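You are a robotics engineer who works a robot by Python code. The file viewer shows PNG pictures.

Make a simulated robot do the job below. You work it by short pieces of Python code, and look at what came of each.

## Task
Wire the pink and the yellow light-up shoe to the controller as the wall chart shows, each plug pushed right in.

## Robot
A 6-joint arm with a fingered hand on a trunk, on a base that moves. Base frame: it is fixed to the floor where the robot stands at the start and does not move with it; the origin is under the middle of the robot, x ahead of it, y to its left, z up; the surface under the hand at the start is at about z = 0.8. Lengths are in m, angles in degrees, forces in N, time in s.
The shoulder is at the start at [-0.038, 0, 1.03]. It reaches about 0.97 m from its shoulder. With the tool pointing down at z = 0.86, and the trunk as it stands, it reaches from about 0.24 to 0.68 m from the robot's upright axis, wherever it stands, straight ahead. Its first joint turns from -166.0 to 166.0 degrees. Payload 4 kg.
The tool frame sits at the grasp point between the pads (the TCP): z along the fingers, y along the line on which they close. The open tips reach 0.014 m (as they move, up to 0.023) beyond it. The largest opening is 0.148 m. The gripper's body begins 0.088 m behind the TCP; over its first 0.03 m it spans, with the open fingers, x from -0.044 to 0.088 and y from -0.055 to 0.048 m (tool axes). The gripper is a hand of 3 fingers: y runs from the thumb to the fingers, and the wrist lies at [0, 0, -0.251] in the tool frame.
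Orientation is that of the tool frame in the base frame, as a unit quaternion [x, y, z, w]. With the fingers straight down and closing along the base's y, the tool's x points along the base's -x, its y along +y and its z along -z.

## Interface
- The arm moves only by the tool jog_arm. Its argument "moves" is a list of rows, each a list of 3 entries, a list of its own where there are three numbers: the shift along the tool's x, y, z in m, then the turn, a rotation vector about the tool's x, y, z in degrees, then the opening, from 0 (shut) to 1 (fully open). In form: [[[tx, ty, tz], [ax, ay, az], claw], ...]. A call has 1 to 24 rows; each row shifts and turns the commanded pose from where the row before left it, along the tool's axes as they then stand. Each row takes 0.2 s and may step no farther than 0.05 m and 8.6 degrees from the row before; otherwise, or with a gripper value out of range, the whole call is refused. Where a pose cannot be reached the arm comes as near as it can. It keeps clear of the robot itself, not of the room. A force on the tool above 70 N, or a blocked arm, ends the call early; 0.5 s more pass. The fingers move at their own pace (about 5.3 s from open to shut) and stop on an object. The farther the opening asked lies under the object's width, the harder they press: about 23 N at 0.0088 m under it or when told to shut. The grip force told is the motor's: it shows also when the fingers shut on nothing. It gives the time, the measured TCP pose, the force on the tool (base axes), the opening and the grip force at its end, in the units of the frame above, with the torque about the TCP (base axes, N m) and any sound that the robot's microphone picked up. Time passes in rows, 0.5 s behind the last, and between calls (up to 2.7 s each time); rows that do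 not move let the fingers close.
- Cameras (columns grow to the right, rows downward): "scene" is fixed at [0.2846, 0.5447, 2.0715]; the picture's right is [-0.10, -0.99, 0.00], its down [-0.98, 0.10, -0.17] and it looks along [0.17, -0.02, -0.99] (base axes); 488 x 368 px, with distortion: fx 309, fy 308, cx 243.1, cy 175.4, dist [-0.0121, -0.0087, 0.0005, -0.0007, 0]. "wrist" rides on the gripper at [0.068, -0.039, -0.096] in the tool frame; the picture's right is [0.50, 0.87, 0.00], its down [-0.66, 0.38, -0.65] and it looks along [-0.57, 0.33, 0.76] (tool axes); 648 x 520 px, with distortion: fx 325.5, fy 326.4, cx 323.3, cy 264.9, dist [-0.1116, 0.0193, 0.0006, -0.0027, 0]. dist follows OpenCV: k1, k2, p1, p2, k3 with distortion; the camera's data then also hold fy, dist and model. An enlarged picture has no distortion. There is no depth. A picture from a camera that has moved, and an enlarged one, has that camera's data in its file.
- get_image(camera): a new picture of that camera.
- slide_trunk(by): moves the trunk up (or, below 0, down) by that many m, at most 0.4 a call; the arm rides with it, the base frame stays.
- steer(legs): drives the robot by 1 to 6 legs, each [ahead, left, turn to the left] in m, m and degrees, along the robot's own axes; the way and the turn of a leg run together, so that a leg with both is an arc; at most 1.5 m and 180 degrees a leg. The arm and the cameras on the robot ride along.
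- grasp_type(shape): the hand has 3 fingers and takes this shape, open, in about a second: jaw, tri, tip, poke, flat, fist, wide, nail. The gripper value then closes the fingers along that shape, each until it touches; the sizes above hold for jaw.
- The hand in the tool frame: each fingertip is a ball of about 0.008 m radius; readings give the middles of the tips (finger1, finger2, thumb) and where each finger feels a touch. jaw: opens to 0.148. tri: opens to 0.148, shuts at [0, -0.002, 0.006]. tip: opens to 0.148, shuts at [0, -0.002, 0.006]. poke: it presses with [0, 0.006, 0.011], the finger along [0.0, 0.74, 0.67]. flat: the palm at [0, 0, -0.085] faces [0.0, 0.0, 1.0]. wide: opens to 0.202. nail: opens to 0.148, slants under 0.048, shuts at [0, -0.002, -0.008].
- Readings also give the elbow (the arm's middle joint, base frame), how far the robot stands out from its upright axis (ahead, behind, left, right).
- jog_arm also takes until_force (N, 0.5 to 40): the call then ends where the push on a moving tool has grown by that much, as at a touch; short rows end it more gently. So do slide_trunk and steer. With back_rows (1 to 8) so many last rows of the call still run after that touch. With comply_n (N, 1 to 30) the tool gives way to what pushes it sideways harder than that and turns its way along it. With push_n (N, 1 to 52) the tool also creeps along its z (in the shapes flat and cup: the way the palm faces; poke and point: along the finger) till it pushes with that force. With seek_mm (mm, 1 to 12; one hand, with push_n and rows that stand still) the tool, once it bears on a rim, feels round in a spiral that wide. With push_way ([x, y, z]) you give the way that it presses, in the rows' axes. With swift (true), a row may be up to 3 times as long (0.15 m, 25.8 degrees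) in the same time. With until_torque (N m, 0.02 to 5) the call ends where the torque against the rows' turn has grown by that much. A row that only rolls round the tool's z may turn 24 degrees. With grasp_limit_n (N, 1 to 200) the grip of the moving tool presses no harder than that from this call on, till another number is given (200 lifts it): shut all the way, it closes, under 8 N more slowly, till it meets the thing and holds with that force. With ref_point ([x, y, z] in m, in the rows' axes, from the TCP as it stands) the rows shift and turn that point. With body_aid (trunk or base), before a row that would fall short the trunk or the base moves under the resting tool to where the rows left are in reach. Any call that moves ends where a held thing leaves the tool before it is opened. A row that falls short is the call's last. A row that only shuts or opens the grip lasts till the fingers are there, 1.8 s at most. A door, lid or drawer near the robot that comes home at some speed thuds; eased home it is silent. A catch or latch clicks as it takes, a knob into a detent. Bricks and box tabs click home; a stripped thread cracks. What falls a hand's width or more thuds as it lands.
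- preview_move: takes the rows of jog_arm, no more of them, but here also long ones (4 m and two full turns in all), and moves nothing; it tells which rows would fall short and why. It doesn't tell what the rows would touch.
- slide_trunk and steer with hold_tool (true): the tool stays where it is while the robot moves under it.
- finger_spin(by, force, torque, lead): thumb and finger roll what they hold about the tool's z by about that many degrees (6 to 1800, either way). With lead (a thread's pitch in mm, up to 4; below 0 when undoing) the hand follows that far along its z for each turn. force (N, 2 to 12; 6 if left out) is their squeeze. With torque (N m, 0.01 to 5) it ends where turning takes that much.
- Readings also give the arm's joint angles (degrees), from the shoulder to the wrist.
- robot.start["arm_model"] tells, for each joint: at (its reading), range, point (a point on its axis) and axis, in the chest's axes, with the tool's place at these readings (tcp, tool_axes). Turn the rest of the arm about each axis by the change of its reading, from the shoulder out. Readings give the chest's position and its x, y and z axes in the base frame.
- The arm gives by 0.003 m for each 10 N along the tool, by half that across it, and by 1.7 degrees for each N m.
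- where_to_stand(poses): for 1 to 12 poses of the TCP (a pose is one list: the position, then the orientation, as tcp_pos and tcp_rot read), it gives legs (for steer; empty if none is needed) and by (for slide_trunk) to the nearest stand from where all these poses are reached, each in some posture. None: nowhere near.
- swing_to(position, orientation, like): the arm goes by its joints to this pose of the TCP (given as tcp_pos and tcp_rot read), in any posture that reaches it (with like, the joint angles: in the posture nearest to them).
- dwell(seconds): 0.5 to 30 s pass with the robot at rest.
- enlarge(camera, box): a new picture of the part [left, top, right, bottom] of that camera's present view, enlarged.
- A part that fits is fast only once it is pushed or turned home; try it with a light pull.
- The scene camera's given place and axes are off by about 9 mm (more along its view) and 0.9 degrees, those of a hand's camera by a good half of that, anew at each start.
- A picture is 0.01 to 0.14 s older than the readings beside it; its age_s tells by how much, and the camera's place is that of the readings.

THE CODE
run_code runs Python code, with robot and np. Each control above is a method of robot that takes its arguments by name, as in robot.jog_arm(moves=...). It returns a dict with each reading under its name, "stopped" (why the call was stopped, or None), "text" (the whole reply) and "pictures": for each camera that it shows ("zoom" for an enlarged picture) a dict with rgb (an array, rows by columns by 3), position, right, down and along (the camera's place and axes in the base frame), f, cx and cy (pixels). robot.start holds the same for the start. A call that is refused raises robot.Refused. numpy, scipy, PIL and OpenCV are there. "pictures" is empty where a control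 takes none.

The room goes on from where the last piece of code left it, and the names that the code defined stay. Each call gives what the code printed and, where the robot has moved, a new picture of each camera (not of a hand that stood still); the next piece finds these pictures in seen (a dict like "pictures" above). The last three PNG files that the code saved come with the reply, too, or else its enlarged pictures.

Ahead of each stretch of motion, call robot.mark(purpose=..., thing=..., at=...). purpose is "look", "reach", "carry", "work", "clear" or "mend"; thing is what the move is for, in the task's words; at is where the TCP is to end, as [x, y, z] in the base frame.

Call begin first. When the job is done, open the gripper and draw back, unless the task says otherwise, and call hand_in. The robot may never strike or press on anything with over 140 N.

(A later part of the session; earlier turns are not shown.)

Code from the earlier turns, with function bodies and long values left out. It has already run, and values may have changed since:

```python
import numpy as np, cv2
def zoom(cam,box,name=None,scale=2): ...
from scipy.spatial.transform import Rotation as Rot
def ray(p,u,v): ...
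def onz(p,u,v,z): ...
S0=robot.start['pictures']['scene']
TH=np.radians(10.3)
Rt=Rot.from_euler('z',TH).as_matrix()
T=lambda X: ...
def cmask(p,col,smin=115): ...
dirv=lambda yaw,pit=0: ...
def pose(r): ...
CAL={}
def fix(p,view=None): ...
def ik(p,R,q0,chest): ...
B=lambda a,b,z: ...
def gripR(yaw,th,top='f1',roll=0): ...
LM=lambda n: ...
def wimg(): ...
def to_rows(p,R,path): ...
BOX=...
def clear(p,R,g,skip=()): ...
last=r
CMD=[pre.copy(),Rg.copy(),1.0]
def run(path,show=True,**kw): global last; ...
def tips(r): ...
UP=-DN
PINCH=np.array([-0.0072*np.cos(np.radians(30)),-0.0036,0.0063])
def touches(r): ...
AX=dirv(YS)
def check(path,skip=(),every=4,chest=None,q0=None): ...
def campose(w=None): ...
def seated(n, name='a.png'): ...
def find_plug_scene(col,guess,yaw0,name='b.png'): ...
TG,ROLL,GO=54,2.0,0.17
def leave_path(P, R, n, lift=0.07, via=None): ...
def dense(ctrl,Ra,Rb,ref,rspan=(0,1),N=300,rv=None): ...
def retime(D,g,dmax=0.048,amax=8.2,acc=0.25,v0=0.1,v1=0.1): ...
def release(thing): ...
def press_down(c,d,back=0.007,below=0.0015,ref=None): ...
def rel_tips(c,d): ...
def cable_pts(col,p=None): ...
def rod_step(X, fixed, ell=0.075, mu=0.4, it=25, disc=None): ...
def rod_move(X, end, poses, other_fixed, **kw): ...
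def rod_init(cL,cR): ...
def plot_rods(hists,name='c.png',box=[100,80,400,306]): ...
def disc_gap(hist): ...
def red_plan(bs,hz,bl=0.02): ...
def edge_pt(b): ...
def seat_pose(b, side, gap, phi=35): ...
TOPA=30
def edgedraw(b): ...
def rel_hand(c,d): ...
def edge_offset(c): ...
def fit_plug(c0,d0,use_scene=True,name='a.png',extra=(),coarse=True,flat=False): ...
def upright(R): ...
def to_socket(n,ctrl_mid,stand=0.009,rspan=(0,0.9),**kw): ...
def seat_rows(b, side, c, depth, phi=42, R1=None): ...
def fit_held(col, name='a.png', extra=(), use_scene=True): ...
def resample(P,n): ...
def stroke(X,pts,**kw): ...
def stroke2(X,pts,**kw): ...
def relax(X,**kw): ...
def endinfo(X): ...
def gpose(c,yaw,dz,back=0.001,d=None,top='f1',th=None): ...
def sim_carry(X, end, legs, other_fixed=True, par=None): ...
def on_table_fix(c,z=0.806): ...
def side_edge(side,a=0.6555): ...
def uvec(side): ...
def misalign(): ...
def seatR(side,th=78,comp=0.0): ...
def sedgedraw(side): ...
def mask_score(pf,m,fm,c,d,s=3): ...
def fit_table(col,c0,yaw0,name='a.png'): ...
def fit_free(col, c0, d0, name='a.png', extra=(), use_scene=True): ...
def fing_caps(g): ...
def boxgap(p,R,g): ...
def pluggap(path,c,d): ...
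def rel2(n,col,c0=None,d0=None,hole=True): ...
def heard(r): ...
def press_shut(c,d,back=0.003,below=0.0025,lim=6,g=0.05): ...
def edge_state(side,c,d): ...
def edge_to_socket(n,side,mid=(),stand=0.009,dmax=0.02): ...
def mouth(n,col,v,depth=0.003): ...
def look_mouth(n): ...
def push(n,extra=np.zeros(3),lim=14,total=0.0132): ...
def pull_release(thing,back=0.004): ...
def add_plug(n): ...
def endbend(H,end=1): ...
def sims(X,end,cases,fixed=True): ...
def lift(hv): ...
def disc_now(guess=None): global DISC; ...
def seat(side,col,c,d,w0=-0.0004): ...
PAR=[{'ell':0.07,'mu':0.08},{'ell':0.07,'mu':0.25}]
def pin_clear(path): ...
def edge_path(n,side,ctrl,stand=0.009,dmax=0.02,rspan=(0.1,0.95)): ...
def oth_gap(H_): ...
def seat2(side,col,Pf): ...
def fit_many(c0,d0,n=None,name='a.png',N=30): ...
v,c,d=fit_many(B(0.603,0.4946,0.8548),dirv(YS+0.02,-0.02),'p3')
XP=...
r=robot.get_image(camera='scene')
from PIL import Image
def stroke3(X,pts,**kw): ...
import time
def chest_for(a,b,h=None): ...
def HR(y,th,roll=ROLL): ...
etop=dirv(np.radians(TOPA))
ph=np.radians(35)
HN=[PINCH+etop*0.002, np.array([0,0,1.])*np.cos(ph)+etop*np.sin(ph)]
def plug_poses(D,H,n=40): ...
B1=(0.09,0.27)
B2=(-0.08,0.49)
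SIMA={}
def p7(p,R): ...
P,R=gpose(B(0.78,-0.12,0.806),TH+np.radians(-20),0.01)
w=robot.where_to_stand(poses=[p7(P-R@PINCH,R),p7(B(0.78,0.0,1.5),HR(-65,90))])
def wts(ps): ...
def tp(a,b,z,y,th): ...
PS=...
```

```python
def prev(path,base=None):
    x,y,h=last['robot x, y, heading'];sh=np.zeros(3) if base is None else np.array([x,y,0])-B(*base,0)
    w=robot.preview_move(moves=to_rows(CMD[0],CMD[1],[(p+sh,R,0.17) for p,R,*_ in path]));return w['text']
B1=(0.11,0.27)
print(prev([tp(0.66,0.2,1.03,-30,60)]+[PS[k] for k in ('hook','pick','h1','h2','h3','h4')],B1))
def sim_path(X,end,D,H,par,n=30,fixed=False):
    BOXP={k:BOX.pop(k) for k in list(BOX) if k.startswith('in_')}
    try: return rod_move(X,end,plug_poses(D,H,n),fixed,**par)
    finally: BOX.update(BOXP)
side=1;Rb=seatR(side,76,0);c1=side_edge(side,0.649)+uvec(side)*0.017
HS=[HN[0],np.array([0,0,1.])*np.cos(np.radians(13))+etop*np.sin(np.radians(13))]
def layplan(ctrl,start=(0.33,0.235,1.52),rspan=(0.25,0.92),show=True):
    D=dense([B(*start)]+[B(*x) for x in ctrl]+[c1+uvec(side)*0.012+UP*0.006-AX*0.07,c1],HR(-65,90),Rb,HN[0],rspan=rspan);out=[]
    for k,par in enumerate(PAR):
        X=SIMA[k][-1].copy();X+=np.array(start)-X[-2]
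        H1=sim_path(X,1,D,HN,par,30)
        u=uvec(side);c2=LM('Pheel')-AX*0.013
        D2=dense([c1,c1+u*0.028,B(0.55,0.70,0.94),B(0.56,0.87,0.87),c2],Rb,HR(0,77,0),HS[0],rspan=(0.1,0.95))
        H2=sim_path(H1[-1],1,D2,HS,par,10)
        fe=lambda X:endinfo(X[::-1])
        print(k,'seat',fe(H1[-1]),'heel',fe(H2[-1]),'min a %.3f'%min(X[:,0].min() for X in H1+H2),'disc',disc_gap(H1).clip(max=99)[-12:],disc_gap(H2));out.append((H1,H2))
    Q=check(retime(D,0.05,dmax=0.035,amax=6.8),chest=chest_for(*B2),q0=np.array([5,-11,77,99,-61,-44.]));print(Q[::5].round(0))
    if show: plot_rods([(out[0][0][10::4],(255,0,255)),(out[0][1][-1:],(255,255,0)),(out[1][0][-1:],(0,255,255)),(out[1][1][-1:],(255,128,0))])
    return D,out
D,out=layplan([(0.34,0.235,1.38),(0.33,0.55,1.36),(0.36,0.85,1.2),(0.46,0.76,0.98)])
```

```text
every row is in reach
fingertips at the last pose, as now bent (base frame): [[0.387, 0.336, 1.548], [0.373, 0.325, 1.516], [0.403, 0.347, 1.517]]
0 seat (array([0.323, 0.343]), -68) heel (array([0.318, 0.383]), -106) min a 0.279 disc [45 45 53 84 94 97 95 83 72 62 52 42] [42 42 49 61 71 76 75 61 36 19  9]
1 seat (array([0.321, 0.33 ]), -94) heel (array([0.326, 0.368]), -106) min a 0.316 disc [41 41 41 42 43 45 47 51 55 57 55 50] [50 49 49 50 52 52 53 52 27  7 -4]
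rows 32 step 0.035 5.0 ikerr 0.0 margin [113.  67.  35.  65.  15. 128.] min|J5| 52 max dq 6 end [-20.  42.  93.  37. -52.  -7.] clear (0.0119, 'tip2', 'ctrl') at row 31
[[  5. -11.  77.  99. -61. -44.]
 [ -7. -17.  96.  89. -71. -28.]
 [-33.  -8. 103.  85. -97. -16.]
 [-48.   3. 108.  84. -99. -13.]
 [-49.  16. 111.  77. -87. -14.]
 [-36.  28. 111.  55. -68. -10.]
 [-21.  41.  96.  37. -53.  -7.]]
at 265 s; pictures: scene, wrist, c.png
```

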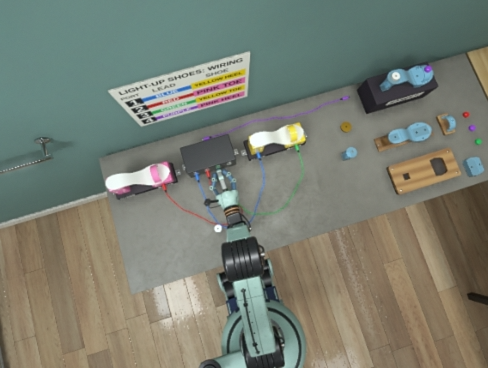

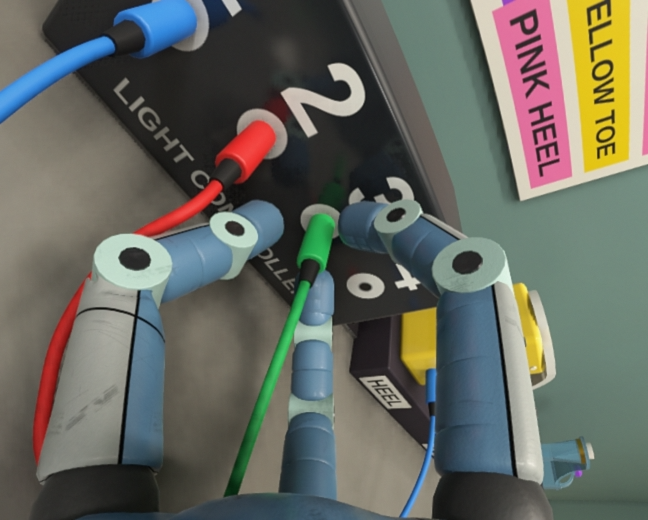

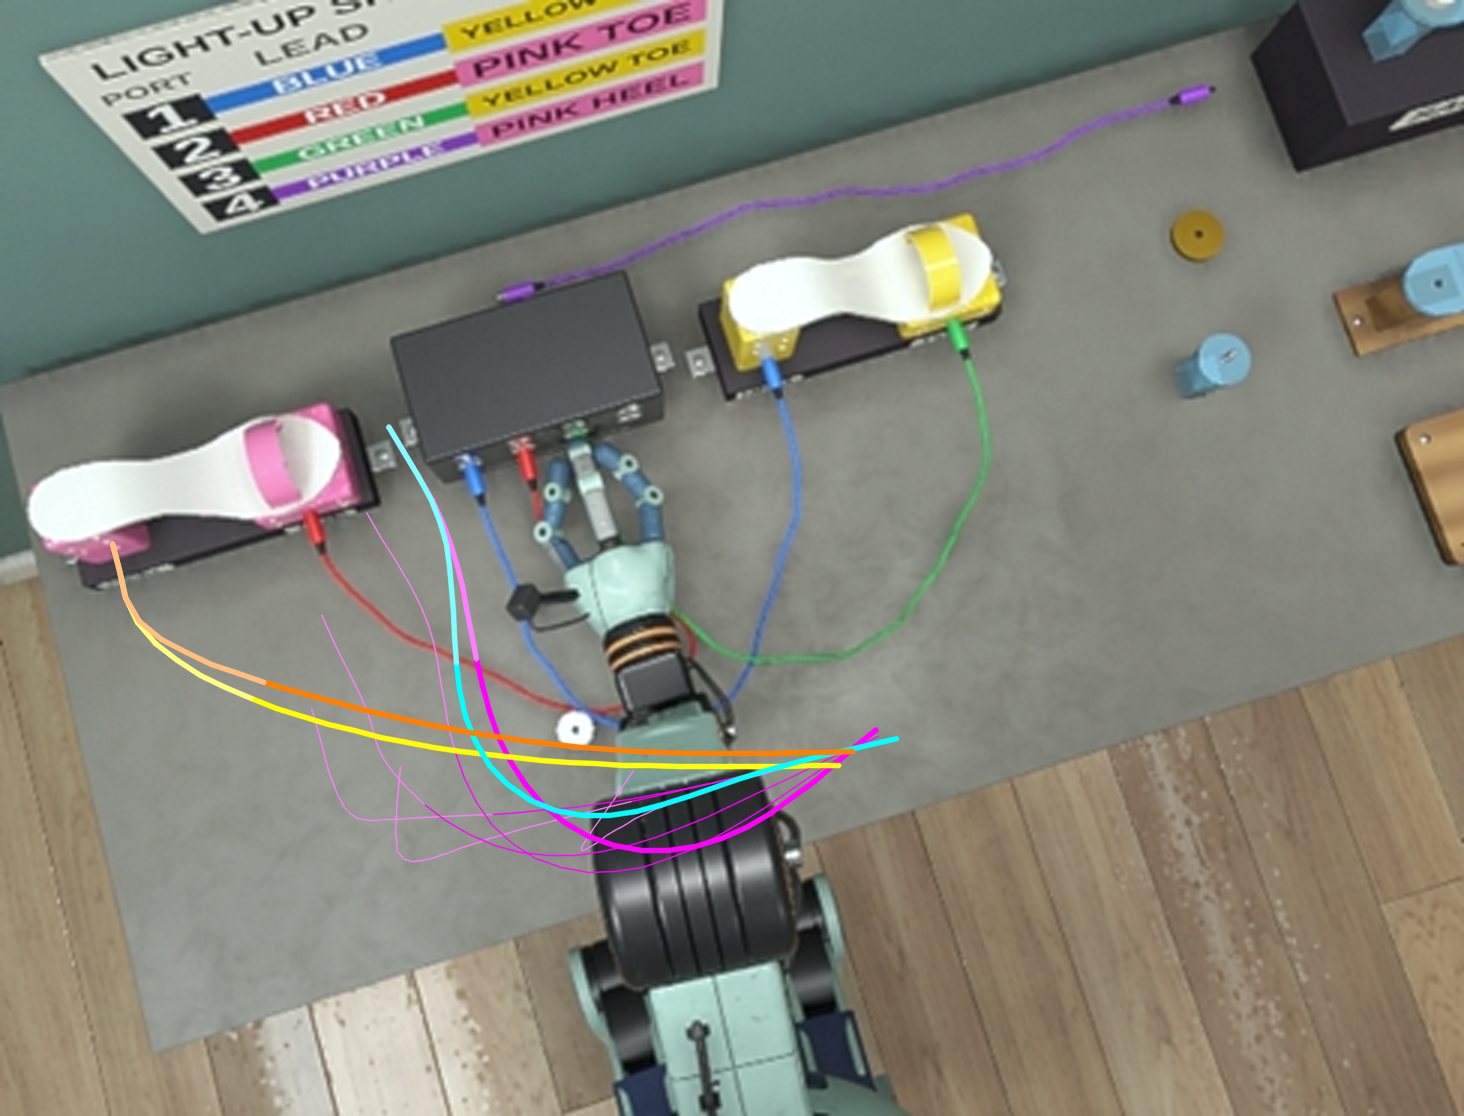

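```python
P0=CMD[0]+CMD[1]@PINCH;P1=P0-AX*0.016+UP*0.022
D=dense([P0,P0-AX*0.008+UP*0.003,P1],CMD[1],CMD[1],PINCH,N=30)
Pt=B(0.625,0.34,0.995);Rtv=HR(-35,56)
D+=dense([P1,P1+UP*0.07-AX*0.025,B(0.59,0.45,0.995),Pt],CMD[1],Rtv,PINCH,(0.05,1.0))[1:]
path=retime(D,GO,dmax=0.045);path=[(p,R,GO if i<4 else 0.3) for i,(p,R,g) in enumerate(path)]
Q=check(path,skip=('in_p3',));print([clear(*x,skip=('in_p3',))[0] for x in path])
x,y,h=last['robot x, y, heading'];sh=B(*B1,0)-np.array([x,y,0]);leg=[float(sh@dirv(np.radians(h))),float(sh@dirv(np.radians(h+90))),0.0];print(leg)
cs=[clear(path[-1][0]+sh*t,path[-1][1],0.3)[0] for t in np.linspace(0,1.1,12)];print(cs)
assert min(cs)>0.025 and min(clear(*x,skip=('in_p3',))[0] for x in path)>0.002
robot.mark(purpose='reach',thing='purple lead',at=[float(v) for v in B(0.778,-0.02,0.815)])
r=run(path,show=False)
if not r['stopped']:
    r=robot.steer(legs=[leg]);last=r;print(r['text']);p,R=pose(r);CMD[0],CMD[1]=p,R;print(T(p),T(list(r['robot x, y, heading'][:2])+[0]))
```

```text
rows 11 step 0.037 7.7 ikerr 0.0 margin [156.  80.  12.  92.  40. 110.] min|J5| 21 max dq 17 end [  8.  13. 110.  72. -21.   8.] clear (-0.0014, 'dip2', 'in_p2') at row 0
[-0.0014, 0.0037, 0.0177, 0.0428, 0.0536, 0.0643, 0.0718, 0.0618, 0.0537, 0.0464, 0.0449]
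[0.08120962727764904, -0.24690835790536395, 0.0]
[0.0449, 0.0417, 0.0415, 0.0415, 0.0462, 0.0465, 0.0484, 0.0539, 0.0565, 0.0571, 0.0622, 0.0705]
Traceback (most recent call last):
  File "code171", line 9, in <module>
    assert min(cs)>0.025 and min(clear(*x,skip=('in_p3',))[0] for x in path)>0.002
           ^^^^^^^^^^^^^^^^^^^^^^^^^^^^^^^^^^^^^^^^^^^^^^^^^^^^^^^^^^^^^^^^^^^^^^^
AssertionError
at 265 s; pictures: none, as the robot has not moved
```

```python
robot.mark(purpose='reach',thing='purple lead',at=[float(v) for v in B(0.778,-0.02,0.815)])
r=run(path,show=False);print(heard(r),touches(r))
if not r['stopped']:
    r=robot.steer(legs=[leg]);last=r;print(r['text']);p,R=pose(r);CMD[0],CMD[1]=p,R;print(T(p),T(list(r['robot x, y, heading'][:2])+[0]))
```

```text
stopped: None | T [0.6263 0.3418 1.0046] err mm [2.5 1.4 0.1] deg [ 0.34 -0.27  0.4 ] F [ 0.4 -0.1 -0.5]
[] []
clock: 270.3
tcp_pos: [0.6753, 0.2212, 1.0038]
tcp_rot: [0.882, 0.035, 0.427, 0.198]
force: [-0.5, 0.0, 0.5]
wrist_torque: [0.0, -0.01, -0.03]
grip_width: 0.0439
finger_force: 0.0
shape: jaw
fingertips: [[0.0258, 0.0155, 0.0056], [-0.0262, 0.0157, 0.0065], [0.0006, -0.0299, 0.0061]]
joint angles: [7.9, 13.4, 0.0, 110.0, 70.3, -20.6, 9.3]
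elbow: [0.2088, 0.2966, 1.3577]
trunk travel left (down, up): [-0.181, 0.136]
robot x, y, heading: [0.0546, 0.2896, 9.7]
stands out: [0.626, 0.312, 0.338, 0.26]
chest position: [-0.0071, 0.278, 1.0357]
chest axes: [[0.9686, 0.1655, -0.1856], [-0.1684, 0.9857, 0.0002], [0.183, 0.031, 0.9826]]
[0.704  0.0969 1.0038] [0.1055 0.2752 0.    ]
at 270 s; pictures: scene, wrist
```

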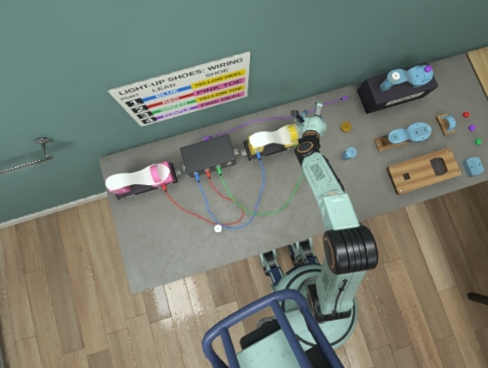

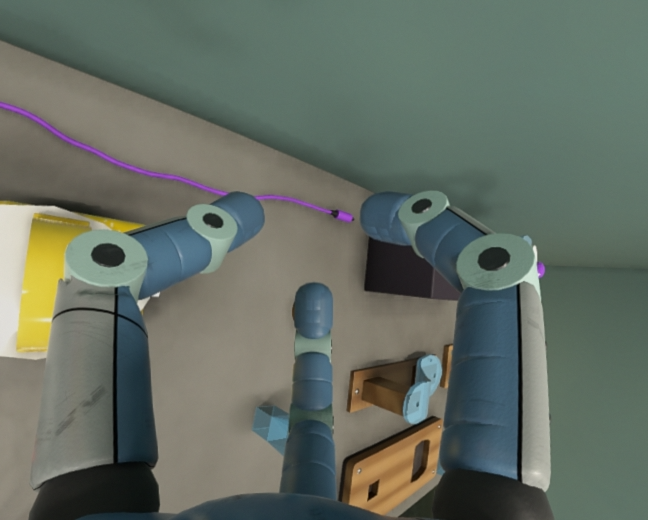

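```python
w=wimg();pf=fix(w)
m=cmask(w,'purp',100);m[:,400:]=0
for u in range(10,350,20):
    vv=np.nonzero(m[:,u])[0]
    if len(vv): print(u,T(onz(pf,u,vv.mean(),0.8023)))
print('plug',T(onz(pf,345,216.5,0.8063)))
for uv in ((5,42),(100,81),(200,122),(300,163),(360,187)): print('wall',T(onz(pf,*uv,0.8003)))
seated('p3',None);disc_now()
zoom('scene',[110,95,400,315],'z.png')
```

```text
10 [0.7909 0.2098 0.8023]
30 [0.7895 0.198  0.8023]
50 [0.7848 0.1849 0.8023]
70 [0.7798 0.1711 0.8023]
90 [0.7776 0.1571 0.8023]
110 [0.7742 0.1421 0.8023]
130 [0.7721 0.1265 0.8023]
150 [0.7713 0.1102 0.8023]
170 [0.7735 0.0933 0.8023]
190 [0.7736 0.0749 0.8023]
210 [0.7719 0.0548 0.8023]
270 [ 0.7828 -0.0139  0.8023]
290 [ 0.7871 -0.0414  0.8023]
310 [ 0.7878 -0.0727  0.8023]
330 [ 0.7879 -0.1077  0.8023]
plug [ 0.7867 -0.1327  0.8063]
wall [0.8359 0.2206 0.8003]
wall [0.8344 0.1598 0.8003]
wall [0.8332 0.0739 0.8003]
wall [ 0.8342 -0.0513  0.8003]
wall [ 0.8375 -0.1645  0.8003]
p3 gap mm 0.8 yaw 1.0 lat 0.1 inl 95
disc [0.4032 0.5641 0.8071] r px 37.4 fill 0.94 moved mm 29.4
at 270 s; pictures: z.png
```

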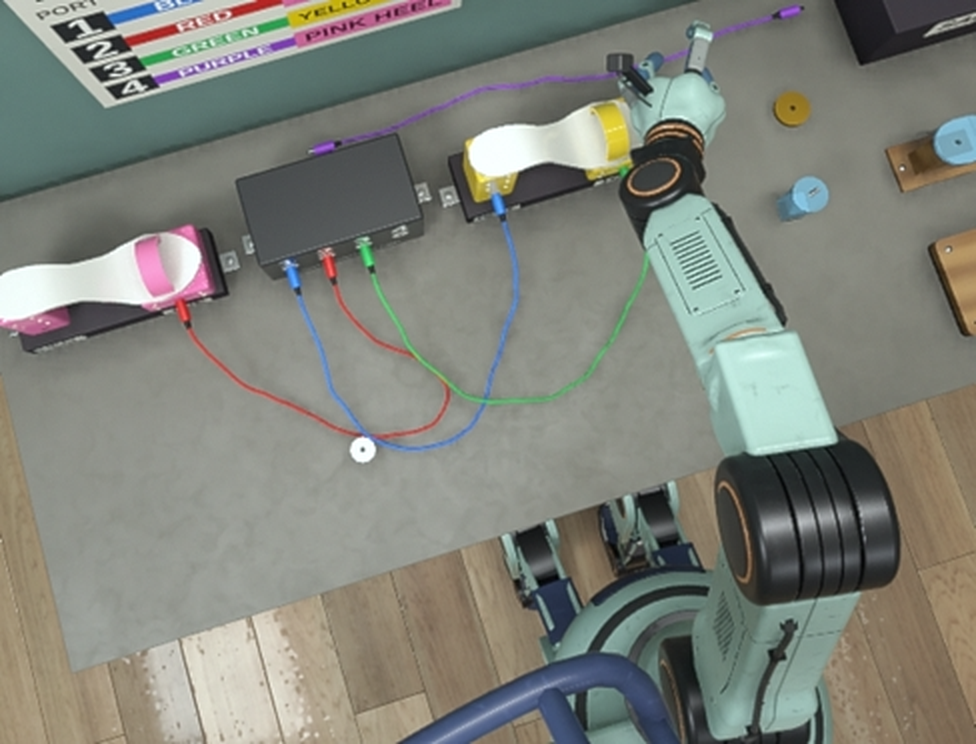

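```python
p=zoom('scene',[180,230,380,368],'z.png')
Image.fromarray(np.asarray(S0['rgb']).astype(np.uint8)).resize((976,736),Image.LANCZOS).save('s0.png')
print(robot.start['text'][:3000])
```

```text
clock: 0.0
tcp_pos: [0.335, 0.0856, 1.1014]
tcp_rot: [0.0, 1.0, 0.0, -0.001]
force: [0.6, -0.3, 0.8]
wrist_torque: [-0.01, -0.01, 0.0]
grip_width: 0.148
finger_force: 0.0
shape: jaw
fingertips: [[0.0711, 0.0409, 0.0062], [-0.0711, 0.0415, 0.0062], [0.0003, -0.0821, 0.0059]]
joint angles: [-15.5, -10.2, 0.0, 104.9, -2.9, 75.0, -74.0]
elbow: [0.0021, -0.0085, 1.4028]
trunk travel left (down, up): [-0.181, 0.136]
robot x, y, heading: [-0.0002, -0.002, -0.0]
stands out: [0.418, 0.312, 0.339, 0.26]
chest position: [-0.068, -0.0003, 1.0367]
chest axes: [[0.9826, 0.0, -0.1855], [0.0, 1.0, 0.0], [0.1855, 0.0, 0.9826]]
at 270 s; pictures: z.png, s0.png
```

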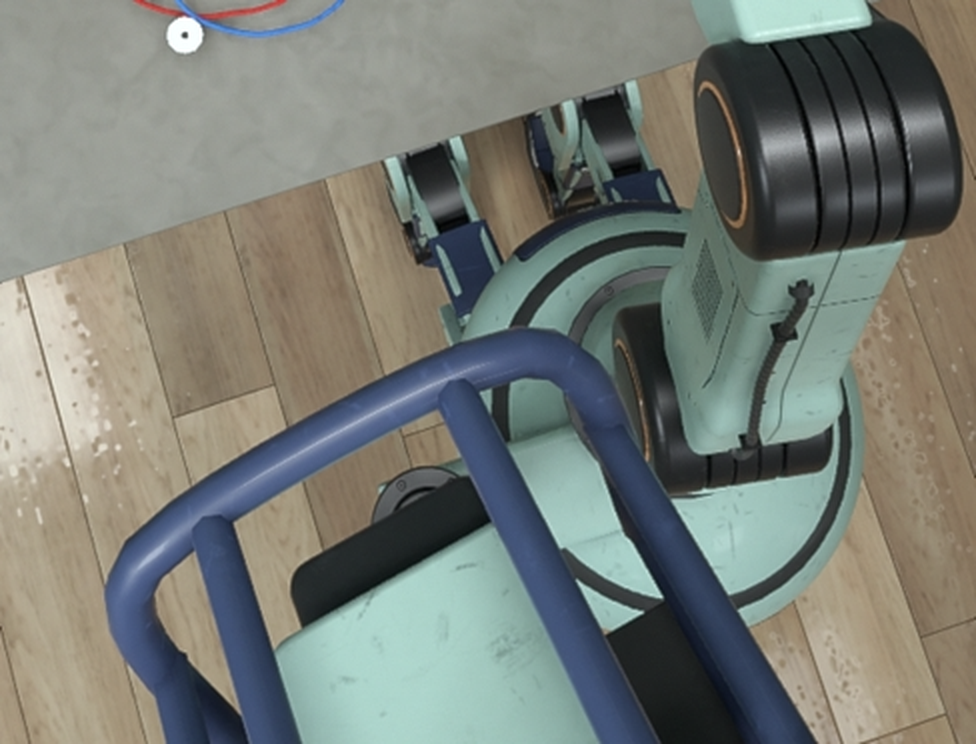

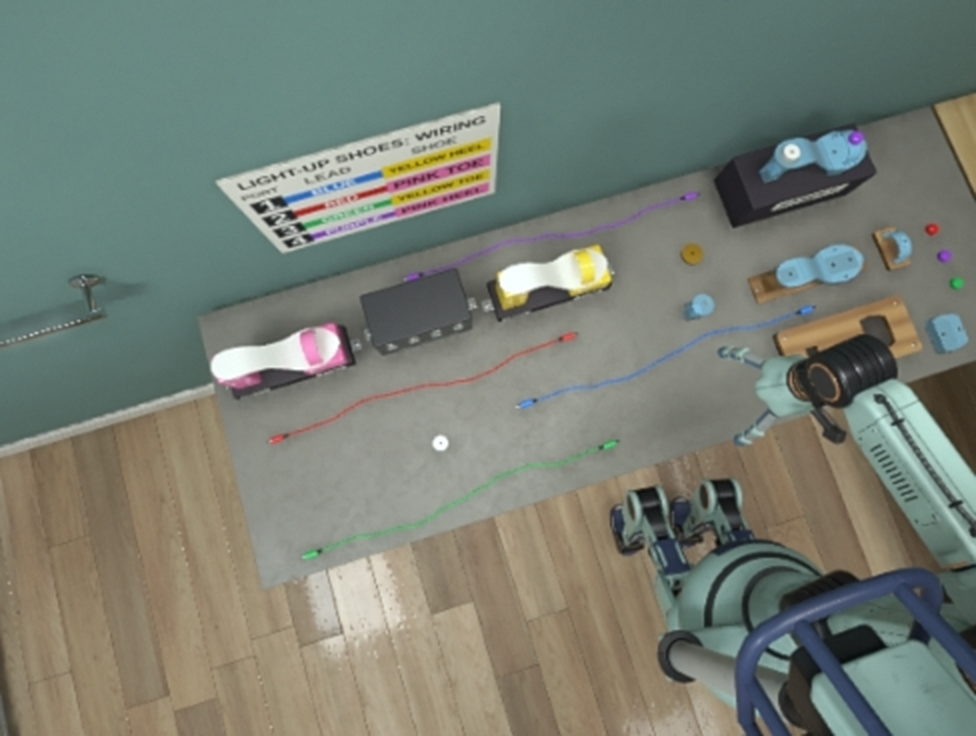

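```python
def base_now(): return T(list(last['robot x, y, heading'][:2])+[0])[:2]
def lay_dense(start,ctrl,rspan,y0=-65): return dense([B(*start)]+[B(*x) for x in ctrl]+[c1+uvec(1)*0.012+UP*0.006-AX*0.07,c1],HR(y0,90),seatR(1,76,0),HN[0],rspan=rspan)
c2=LM('Pheel')-AX*0.013;Rh=HR(0,77,0)
for b2 in ((-0.08,0.49),(-0.08,0.575),(-0.11,0.575),(-0.05,0.575),(-0.08,0.63)):
  for rs in ((0.25,0.92),(0.05,0.7)):
    st=(0.335,0.01+b2[1]-base_now()[1],1.52)
    D=lay_dense(st,[(0.345,st[1],1.38),(0.33,0.55,1.33),(0.36,0.85,1.15),(0.46,0.76,0.98)],rs)
    pts=[D[i] for i in np.linspace(0,299,17).astype(int)]+[(B(0.58,0.75,0.91)-Rh@HS[0],Rh),(c2-Rh@HS[0],Rh)]
    print(b2,rs,prev(pts,b2).split('fingertips')[0][:600])
```

```text
(-0.08, 0.49) (0.25, 0.92) every row is in reach

(-0.08, 0.49) (0.05, 0.7) every row is in reach

(-0.08, 0.575) (0.25, 0.92) every row is in reach

(-0.08, 0.575) (0.05, 0.7) every row is in reach

(-0.11, 0.575) (0.25, 0.92) every row is in reach

(-0.11, 0.575) (0.05, 0.7) every row is in reach

(-0.05, 0.575) (0.25, 0.92) every row is in reach

(-0.05, 0.575) (0.05, 0.7) every row is in reach

(-0.08, 0.63) (0.25, 0.92) every row is in reach

(-0.08, 0.63) (0.05, 0.7) every row is in reach
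at 270 s; pictures: scene, wrist
```

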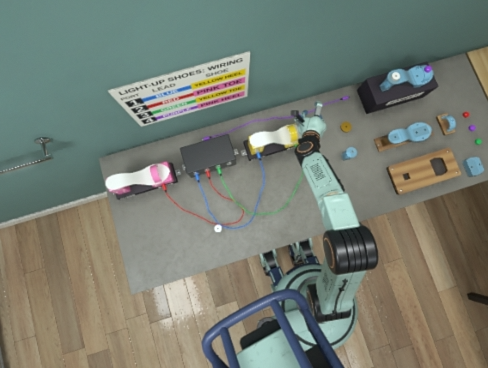

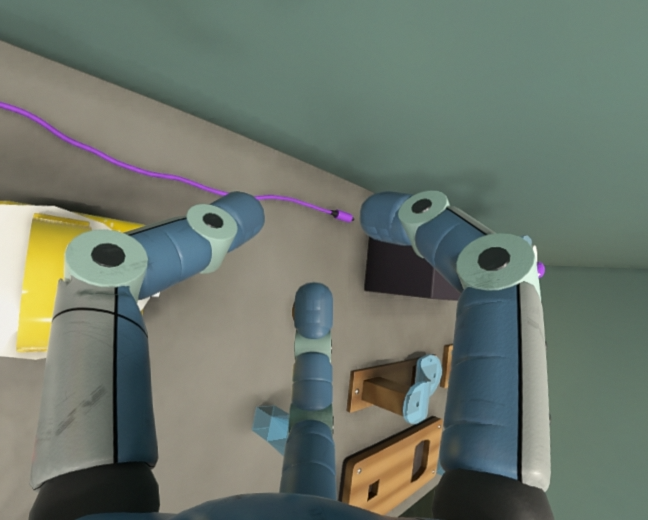

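```python
x,y,h=last['robot x, y, heading'];Rz=Rot.from_euler('z',h,degrees=True).as_matrix();pz=zoom('scene',[180,230,380,368])
for uv0,uv1 in (((928,580),(560,345)),((752,650),(135,560)),((680,655),(420,505))):
    o0,d0=ray(fix(S0),uv0[0]/2,uv0[1]/2);o1,d1=ray(fix(pz),uv1[0]/2,uv1[1]/2);o1=Rz.T@(o1-[x,y,0]);d1=Rz.T@d1
    t=np.linalg.lstsq(np.stack([d0,-d1],1),o1-o0,rcond=None)[0];print((o0+d0*t[0]).round(3),(o1+d1*t[1]).round(3))
ab=base_now()
for z in (1.55,1.45,1.35,1.25):
    pts=[]
    for yw in (0,20,30,40,50,60,70,80,90):
        R=HR(yw-50,90);W=B(ab[0]-0.038+0.42*np.cos(np.radians(yw)),ab[1]+0.42*np.sin(np.radians(yw)),z);pts.append((W+R[:,2]*0.251,R))
    print(z,prev(pts).split('fingertips')[0][:500])
```

```text
[0.126 0.147 1.499] [0.132 0.146 1.498]
[0.087 0.32  1.497] [0.104 0.318 1.492]
[-0.116  0.213  0.873] [-0.096  0.211  0.867]
1.55 would fall short: row 4, 5, 6, 7, 8, 9 (row 4: the arm would meet the robot's body; short by 0.04 m and 3.0 degrees; no clear posture reaches the last pose from here; it does with the base 0.318 m ahead and 0.318 to the left; with body_aid the robot looks for a place from which the rows are in reach)

1.45 would fall short: row 5, 6, 7, 8, 9 (row 5: the arm would meet the robot's body; short by 0.067 m and 6.0 degrees; no clear posture reaches the last pose from here; it does with the base 0.141 m ahead and 0.141 to the left and the trunk moved by -0.15; with body_aid the robot looks for a place from which the rows are in reach)

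1.35 would fall short: row 6, 7, 8, 9 (row 6: the arm would meet the robot's body; short by 0.06 m and 5.0 degrees; no clear posture reaches the last pose from here; it does with the base 0.141 m ahead and 0.141 to the left; with body_aid the robot looks for a place from which the rows are in reach)

1.25 would fall short: row 6, 7, 8, 9 (row 6: the arm would meet the robot's body; short by 0.043 m and 4.0 degrees; no clear posture reaches the last pose from here; it does with the base 0.141 m ahead and 0.141 to the left; with body_aid the robot looks for a place from which the rows are in reach)
at 270 s; pictures: scene, wrist, 1054_zoom.png
```

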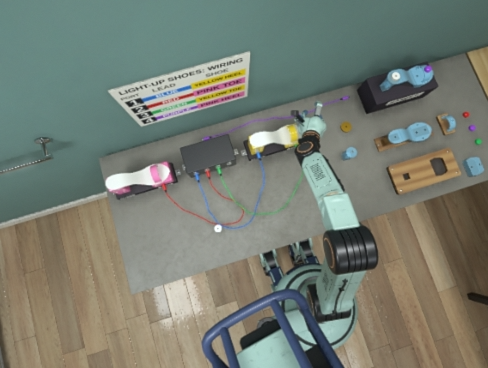

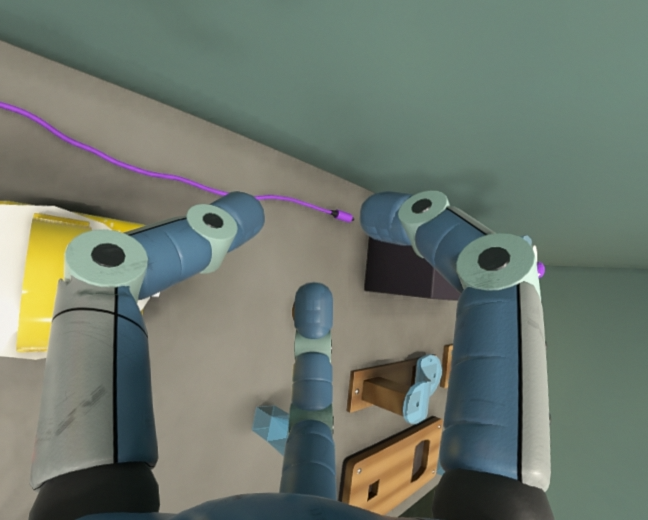

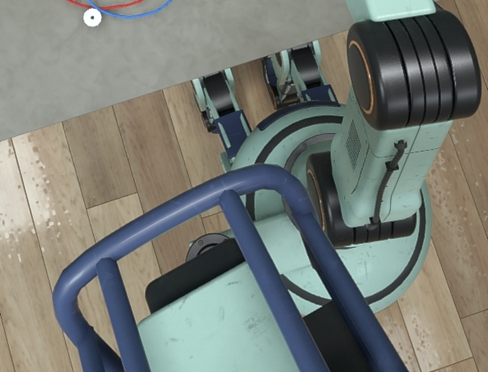

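```python
ft=np.array(last['fingertips']);MID3=np.array([-0.0130,-0.0074,0.0062]);print(ft[1:].mean(0))
Rk=HR(-45,48,0);Pk=B(0.781,-0.0185,CAL['zt']+0.008+0.012)
P0=CMD[0]+CMD[1]@MID3
D=dense([P0,B(0.75,0.02,0.99),Pk+UP*0.09-AX*0.005,Pk],CMD[1],Rk,MID3,(0,0.9))
path=retime(D,0.3,dmax=0.04);Q=check(path,skip=('table',));print(Q.round(0));print([clear(*x,skip=('table',)) for x in path]);print(prev(path))
```

```text
[-0.0128 -0.0071  0.0063]
rows 11 step 0.036 2.7 ikerr 0.0 margin [148.  73.  37.  59.  94. 148.] min|J5| 17 max dq 9 end [ 15.  45.  79.  98. -19. -16.] clear (0.0137, 'cam', 'wall') at row 10
[[  8.  13. 110.  70. -21.   9.]
 [  8.  14. 110.  71. -20.   9.]
 [  9.  15. 108.  73. -19.   6.]
 [ 11.  17. 104.  78. -18.   1.]
 [ 13.  21.  99.  86. -17.  -8.]
 [ 14.  26.  93.  95. -17. -16.]
 [ 15.  31.  88. 101. -18. -22.]
 [ 16.  36.  83. 105. -19. -24.]
 [ 16.  40.  81. 104. -20. -23.]
 [ 15.  43.  79. 102. -20. -20.]
 [ 15.  44.  79.  99. -19. -17.]
 [ 15.  45.  79.  98. -19. -16.]]
[(0.0616, 'dip2', 'Ystrap'), (0.0638, 'dip2', 'Ystrap'), (0.0699, 'dip2', 'Ystrap'), (0.0711, 'tip0', 'wall'), (0.0553, 'tip0', 'wall'), (0.0409, 'cam', 'wall'), (0.0268, 'cam', 'wall'), (0.0183, 'cam', 'wall'), (0.0149, 'cam', 'wall'), (0.0139, 'cam', 'wall'), (0.0137, 'cam', 'wall')]
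every row is in reach
fingertips at the last pose, as now bent (base frame): [[0.796, 0.104, 0.854], [0.756, 0.1, 0.821], [0.786, 0.143, 0.821]]
at 270 s; pictures: scene, wrist
```

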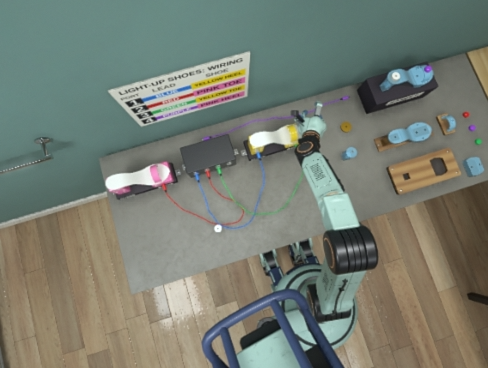

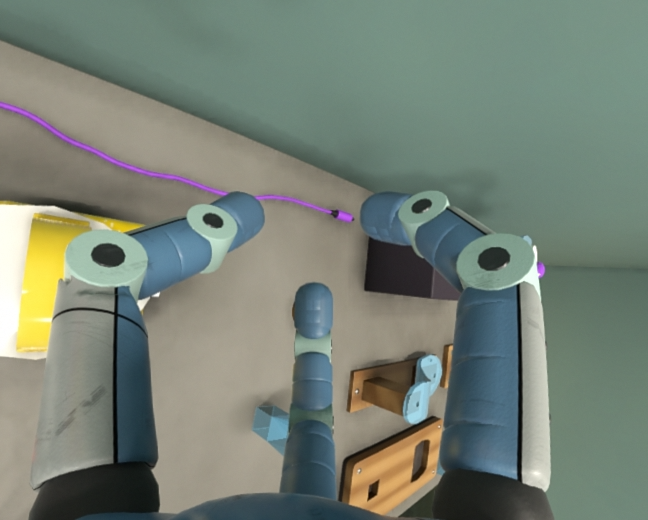

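```python
Rk=HR(-43,49,0)
D=dense([P0,B(0.75,0.02,0.99),Pk+UP*0.09-AX*0.005,Pk],CMD[1],Rk,MID3,(0,0.9))
path=retime(D,0.3,dmax=0.04);Q=check(path,skip=('table',))
r=run(path,show=False)
def ctips(): 
    pc,Rc=campose();return np.array([T(pc+Rc@t) for t in last['fingertips']])
print(ctips());print(tips(last))
w=wimg();pf=fix(w);m=cmask(w,'purp',100)
yy,xx=np.nonzero(m);C=np.array([T(onz(pf,u,v,0.8023)) for u,v in zip(xx[::7],yy[::7])])
for b in np.arange(-0.08,0.06,0.02):
    s=np.abs(C[:,1]-b)<0.004
    if s.any(): print(round(b,2),np.median(C[s,0]).round(4))
```

```text
rows 11 step 0.036 2.3 ikerr 0.0 margin [148.  74.  37.  66.  94. 153.] min|J5| 16 max dq 8 end [ 16.  44.  81.  90. -18. -10.] clear (0.0181, 'cam', 'wall') at row 10
stopped: None | T [ 0.7858 -0.0206  0.8353] err mm [ 1.   1.3 -0.4] deg [-0.04 -0.16  0.33] F [-0.7  0.2  0.1]
[[ 0.8044 -0.0389  0.8525]
 [ 0.7655 -0.0387  0.8179]
 [ 0.8013  0.0002  0.8186]]
[[ 0.803  -0.0372  0.8544]
 [ 0.7642 -0.037   0.8198]
 [ 0.8     0.0019  0.8204]]
-0.08 0.7879
-0.06 0.7882
-0.04 0.7881
-0.02 0.7854
0.0 0.7791
0.02 0.7741
0.06 0.7739
at 273 s; pictures: scene, wrist
```

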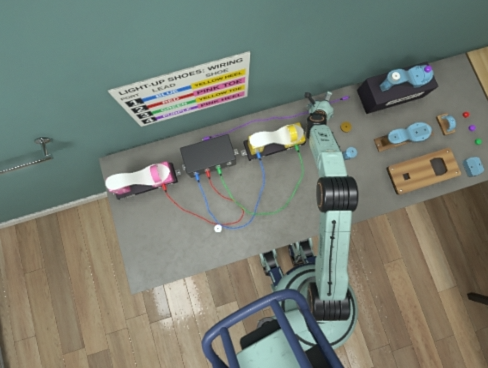

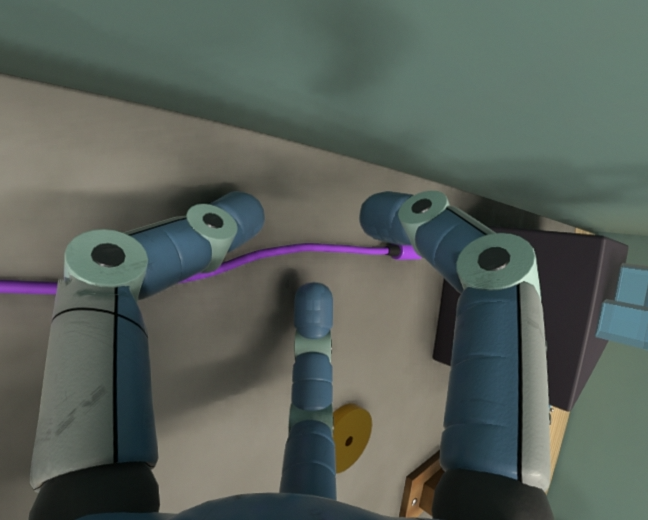

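```python
TH3=np.array([0.0,-0.030,0.0062])
P0=CMD[0]+CMD[1]@TH3;cur=ctips()[2];off=P0-B(*cur);zs=0.8089
R2=HR(-43,49,-2.5)
D=dense([P0,B(0.8005,0.0003,zs)+off,B(0.799,0.0005,zs)+off,B(0.790,0.002,zs)+off],CMD[1],R2,TH3,N=40)
D+=dense([B(0.790,0.002,zs)+off,B(0.712,0.015,zs)+off],R2,HR(-47,49,-2.5),TH3,N=100)[1:]
path=retime(D,0.3,dmax=0.011,acc=0.2,v0=0.15,v1=0.15);Q=check(path,skip=('table',));print([clear(*x,skip=('table',))[0] for x in path]);print([T(p+R@TH3-off).round(4).tolist() for p,R,g in path[:7]])
assert min(clear(*x,skip=('table',))[0] for x in path)>0.01
robot.mark(purpose='work',thing='purple lead, drawn out from the wall',at=[float(v) for v in path[-1][0]])
r=run(path,show=False);print(ctips(),touches(r),heard(r))
zoom('scene',[270,70,380,160],'z.png')
```

```text
rows 14 step 0.010 1.0 ikerr 0.0 margin [148.  73.  46.  74.  90. 155.] min|J5| 18 max dq 4 end [ 15.  36. 101.  68. -25.  17.] clear (0.0072, 'wrist', 'Ystrap') at row 4
[0.0171, 0.0134, 0.0088, 0.0073, 0.0072, 0.008, 0.0098, 0.0126, 0.0125, 0.0106, 0.0091, 0.0082, 0.008, 0.008]
[[0.8011, 0.0002, 0.8169], [0.8005, 0.0003, 0.8132], [0.7965, 0.0009, 0.8092], [0.7887, 0.0022, 0.8089], [0.7792, 0.0038, 0.8089], [0.7693, 0.0055, 0.8089], [0.7593, 0.0071, 0.8089]]
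Traceback (most recent call last):
  File "code179", line 7, in <module>
    assert min(clear(*x,skip=('table',))[0] for x in path)>0.01
           ^^^^^^^^^^^^^^^^^^^^^^^^^^^^^^^^^^^^^^^^^^^^^^^^^^^^
AssertionError
at 273 s; pictures: none, as the robot has not moved
```

```python
def strokepath(y0,t0,y1,t1,a1=0.712,b1=0.013):
    R2=HR(y0,t0,-2.0)
    D=dense([P0,B(0.8005,0.0003,zs)+off,B(0.799,0.0005,zs)+off,B(0.790,0.001,zs)+off],CMD[1],R2,TH3,N=40)
    D+=dense([B(0.790,0.001,zs)+off,B(a1,b1,zs)+off],R2,HR(y1,t1,-2.5),TH3,N=100)[1:]
    return retime(D,0.3,dmax=0.011,acc=0.2,v0=0.15,v1=0.15)
for a in ((-42,46,-44,45),(-42,45,-46,43),(-41,46,-41,46),(-43,45,-48,44)):
    path=strokepath(*a);print(a);Q=check(path,skip=('table',));print([clear(*x,skip=('table',))[0] for x in path],Q[:,3].round(0))
```

```text
(-42, 46, -44, 45)
rows 14 step 0.010 1.5 ikerr 0.0 margin [147.  73.  48.  65.  96. 151.] min|J5| 17 max dq 5 end [ 17.  36.  99.  75. -19.   7.] clear (0.0169, 'wrist', 'Ystrap') at row 1
[0.0179, 0.0169, 0.0177, 0.0207, 0.0204, 0.0211, 0.0227, 0.0252, 0.0241, 0.0227, 0.0216, 0.0209, 0.0206, 0.0205] [90. 91. 93. 97. 99. 95. 92. 89. 86. 83. 80. 78. 76. 75. 75.]
(-42, 45, -46, 43)
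rows 14 step 0.010 1.9 ikerr 0.0 margin [148.  73.  50.  59.  96. 146.] min|J5| 17 max dq 7 end [ 16.  36.  97.  88. -19.  -5.] clear (0.0169, 'cam', 'wall') at row 1
[0.0178, 0.0169, 0.0177, 0.0232, 0.024, 0.0244, 0.0256, 0.0272, 0.0257, 0.0244, 0.0234, 0.0226, 0.0222, 0.022] [ 90.  91.  94. 101. 105. 102.  99.  97.  95.  93.  92.  90.  89.  88.  88.]
(-41, 46, -41, 46)
rows 14 step 0.010 1.7 ikerr 0.0 margin [147.  73.  47.  66.  97. 152.] min|J5| 16 max dq 5 end [ 17.  35. 100.  63. -18.  15.] clear (0.0172, 'wrist', 'Ystrap') at row 1
[0.018, 0.0172, 0.0186, 0.022, 0.0219, 0.0227, 0.0246, 0.0271, 0.0257, 0.0243, 0.0233, 0.0228, 0.0226, 0.0226] [90. 91. 92. 96. 98. 93. 88. 83. 79. 74. 70. 67. 65. 64. 63.]
(-43, 45, -48, 44)
rows 14 step 0.010 1.8 ikerr 0.0 margin [148.  73.  50.  58.  94. 146.] min|J5| 18 max dq 7 end [ 16.  36.  97.  87. -21.  -2.] clear (0.0166, 'cam', 'wall') at row 1
[0.0177, 0.0166, 0.017, 0.0221, 0.0223, 0.022, 0.0225, 0.0238, 0.0225, 0.0208, 0.0195, 0.0186, 0.0181, 0.0179] [ 90.  91.  94. 101. 106. 102.  99.  97.  95.  93.  91.  89.  88.  87.  87.]
at 273 s; pictures: none, as the robot has not moved
```

```python
path=strokepath(-42,46,-45,46);Q=check(path,skip=('table',))
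assert min(clear(*x,skip=('table',))[0] for x in path)>0.012
robot.mark(purpose='work',thing='purple lead, drawn out from the wall',at=[float(v) for v in path[-1][0]])
r=run(path,show=False);print(ctips(),touches(r),heard(r))
zoom('scene',[270,70,380,160],'z.png')
```

```text
rows 14 step 0.010 1.5 ikerr 0.0 margin [148.  73.  48.  65.  95. 152.] min|J5| 17 max dq 5 end [ 16.  36.  99.  73. -20.   9.] clear (0.0169, 'wrist', 'Ystrap') at row 1
stopped: None | T [ 0.6954 -0.0091  0.8268] err mm [-0.4 -0.4 -0.1] deg [ 0.04 -0.16 -0.17] F [0.3 0.7 1.2]
[[ 0.7143 -0.0261  0.8451]
 [ 0.6733 -0.0239  0.8131]
 [ 0.7107  0.0134  0.8116]] [] []
at 276 s; pictures: scene, wrist, z.png
```

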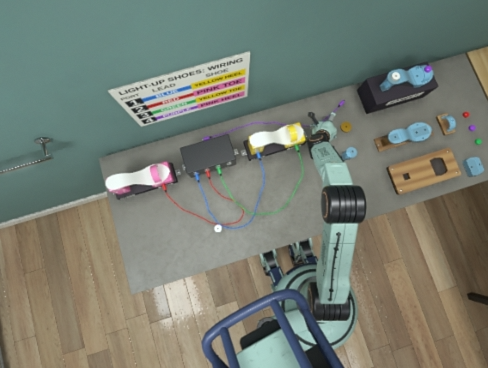

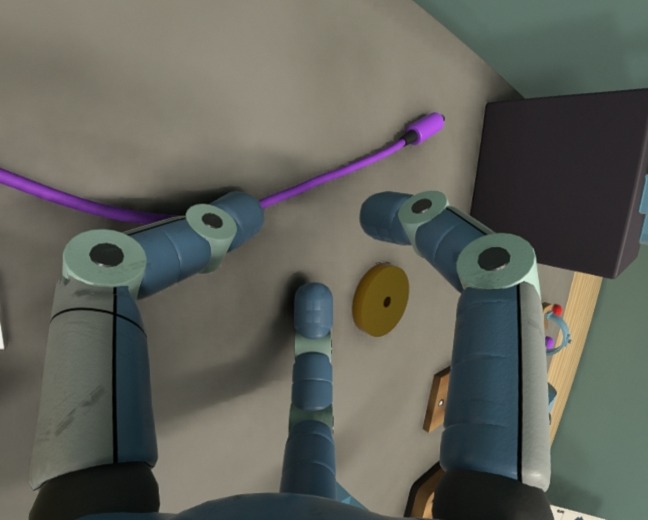

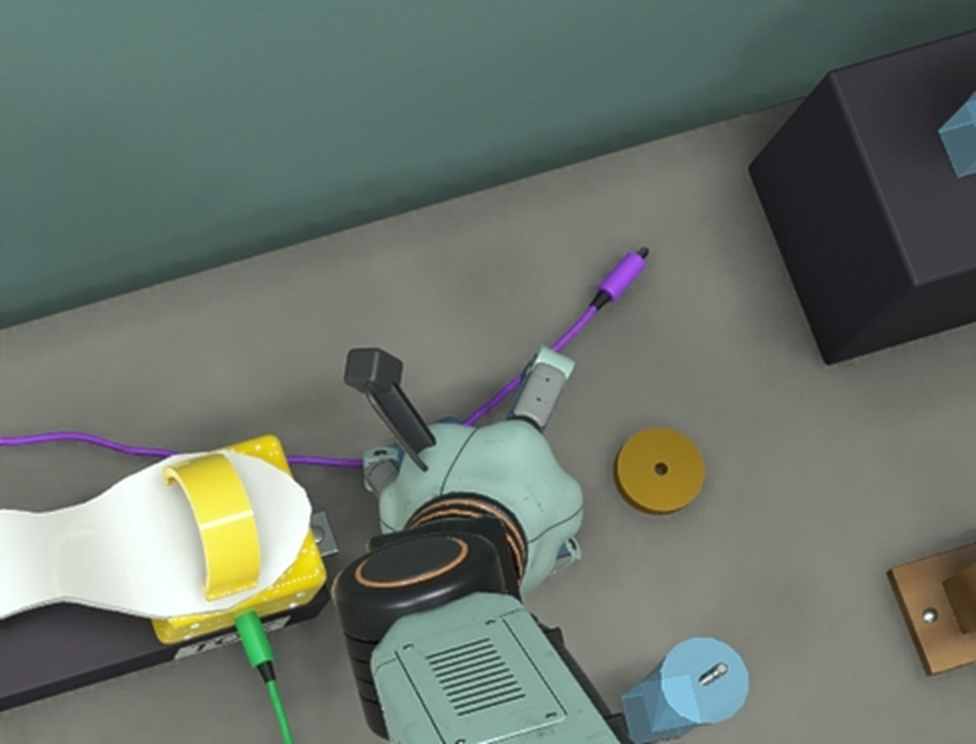

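```python
c_,y_=find_plug_scene('purp',B(0.765,-0.105,0.806),TH+np.radians(-55),None)
print(T(onz(fix(wimg()),425,128,0.8063)))
for th in (58,55,52):
    P,R=gpose(c_,y_,0.013,back=0.002,th=th);P0=CMD[0]+CMD[1]@PINCH
    D=dense([P0,P0+UP*0.022+AX*0.01,P+UP*0.012-dirv(y_)*0.03,P],CMD[1],R,PINCH,(0.25,1.0))
    path=retime(D,GO,dmax=0.025,amax=5);path[0]=path[0][:2]+(0.3,)
    Q=check(path,skip=('table',));print([clear(*x,skip=('table',))[0] for x in path],Q[:,3].round(0),'down',clear(path[-1][0]-UP*0.017,R,GO,skip=('table',)))
```

```text
purp [ 0.7684 -0.1056  0.8063] -59.0 0.025 0.0059 0.35
[ 0.7683 -0.1044  0.8063]
rows 10 step 0.021 4.6 ikerr 0.0 margin [146.  68.  48.  80.  84. 162.] min|J5| 19 max dq 5 end [ 18.  50.  75.  82. -31.   9.] clear (0.0131, 'wrist', 'Ystrap') at row 7
[0.0187, 0.0244, 0.0348, 0.0407, 0.0313, 0.0215, 0.0148, 0.0131, 0.0139, 0.0143] [73. 74. 77. 82. 84. 83. 81. 81. 81. 81. 82.] down (0.0043, 'wrist', 'Ytoe')
rows 10 step 0.022 4.5 ikerr 0.0 margin [145.  68.  48.  75.  87. 162.] min|J5| 19 max dq 5 end [ 19.  50.  74.  89. -28.   1.] clear (0.0187, 'body', 'Ytoe') at row 0
[0.0187, 0.0241, 0.0341, 0.042, 0.0352, 0.0282, 0.0243, 0.0243, 0.0219, 0.0208] [73. 74. 77. 81. 85. 86. 87. 87. 88. 89. 89.] down (0.0173, 'wrist', 'Ytoe')
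rows 10 step 0.022 4.4 ikerr 0.0 margin [145.  69.  48.  66.  88. 162.] min|J5| 19 max dq 5 end [ 19.  49.  72.  98. -27.  -8.] clear (0.0181, 'cam', 'wall') at row 9
[0.0186, 0.0239, 0.0337, 0.0428, 0.0388, 0.035, 0.0312, 0.0234, 0.0192, 0.0181] [73. 74. 77. 81. 86. 90. 93. 95. 97. 98. 98.] down (0.0181, 'cam', 'wall')
at 276 s; pictures: 1071_zoom.png
```

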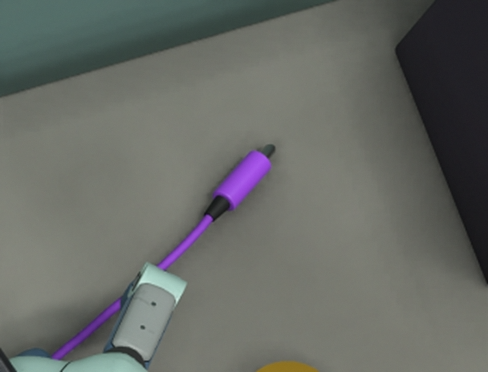

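```python
P,R=gpose(c_,y_,0.013,back=0.002,th=55);P0=CMD[0]+CMD[1]@PINCH
D=dense([P0,P0+UP*0.022+AX*0.01,P+UP*0.012-dirv(y_)*0.03,P],CMD[1],R,PINCH,(0.25,1.0))
path=retime(D,GO,dmax=0.025,amax=5);path[0]=path[0][:2]+(0.3,);path[1]=path[1][:2]+(0.3,)
robot.mark(purpose='reach',thing='purple plug',at=[float(v) for v in path[-1][0]-UP*0.016])
r=run(path,show=False);print(r['grip_width'])
c_,y_=find_plug_scene('purp',c_,y_,None)
c,d=fit_table('purp',c_,y_);print(T(c),np.degrees(np.arctan2(d[1],d[0])-TH),ctips())
```

```text
stopped: None | T [ 0.7657 -0.1031  0.8308] err mm [-0.8  0.1 -0. ] deg [-0.01  0.04  0.26] F [ 0.5 -0.2  0.3]
0.0246
Traceback (most recent call last):
  File "code183", line 6, in <module>
    c_,y_=find_plug_scene('purp',c_,y_,None)
          ~~~~~~~~~~~~~~~^^^^^^^^^^^^^^^^^^^
  File "code50", line 5, in find_plug_scene
    p=zat('scene',*proj(fix(S0),guess),k=10);c,yaw,L,r_,e=fit_flat(fix(p),col,yaw0,0.8063);print(col,T(c),round(np.degrees(yaw-TH),1),round(L,4),round(r_,4),round(e,2))
                                                          ~~~~~~~~^^^^^^^^^^^^^^^^^^^^^^^^
  File "code8", line 37, in fit_flat
    pts=body_contour(p,col,p['f']*0.0057/rng)
  File "code8", line 17, in body_contour
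    mm=(lab==1+np.argmax(sc)).astype(np.uint8)
               ~~~~~~~~~^^^^
ValueError: attempt to get argmax of an empty sequence
at 279 s; pictures: scene, wrist, 1074_zoom.png
```

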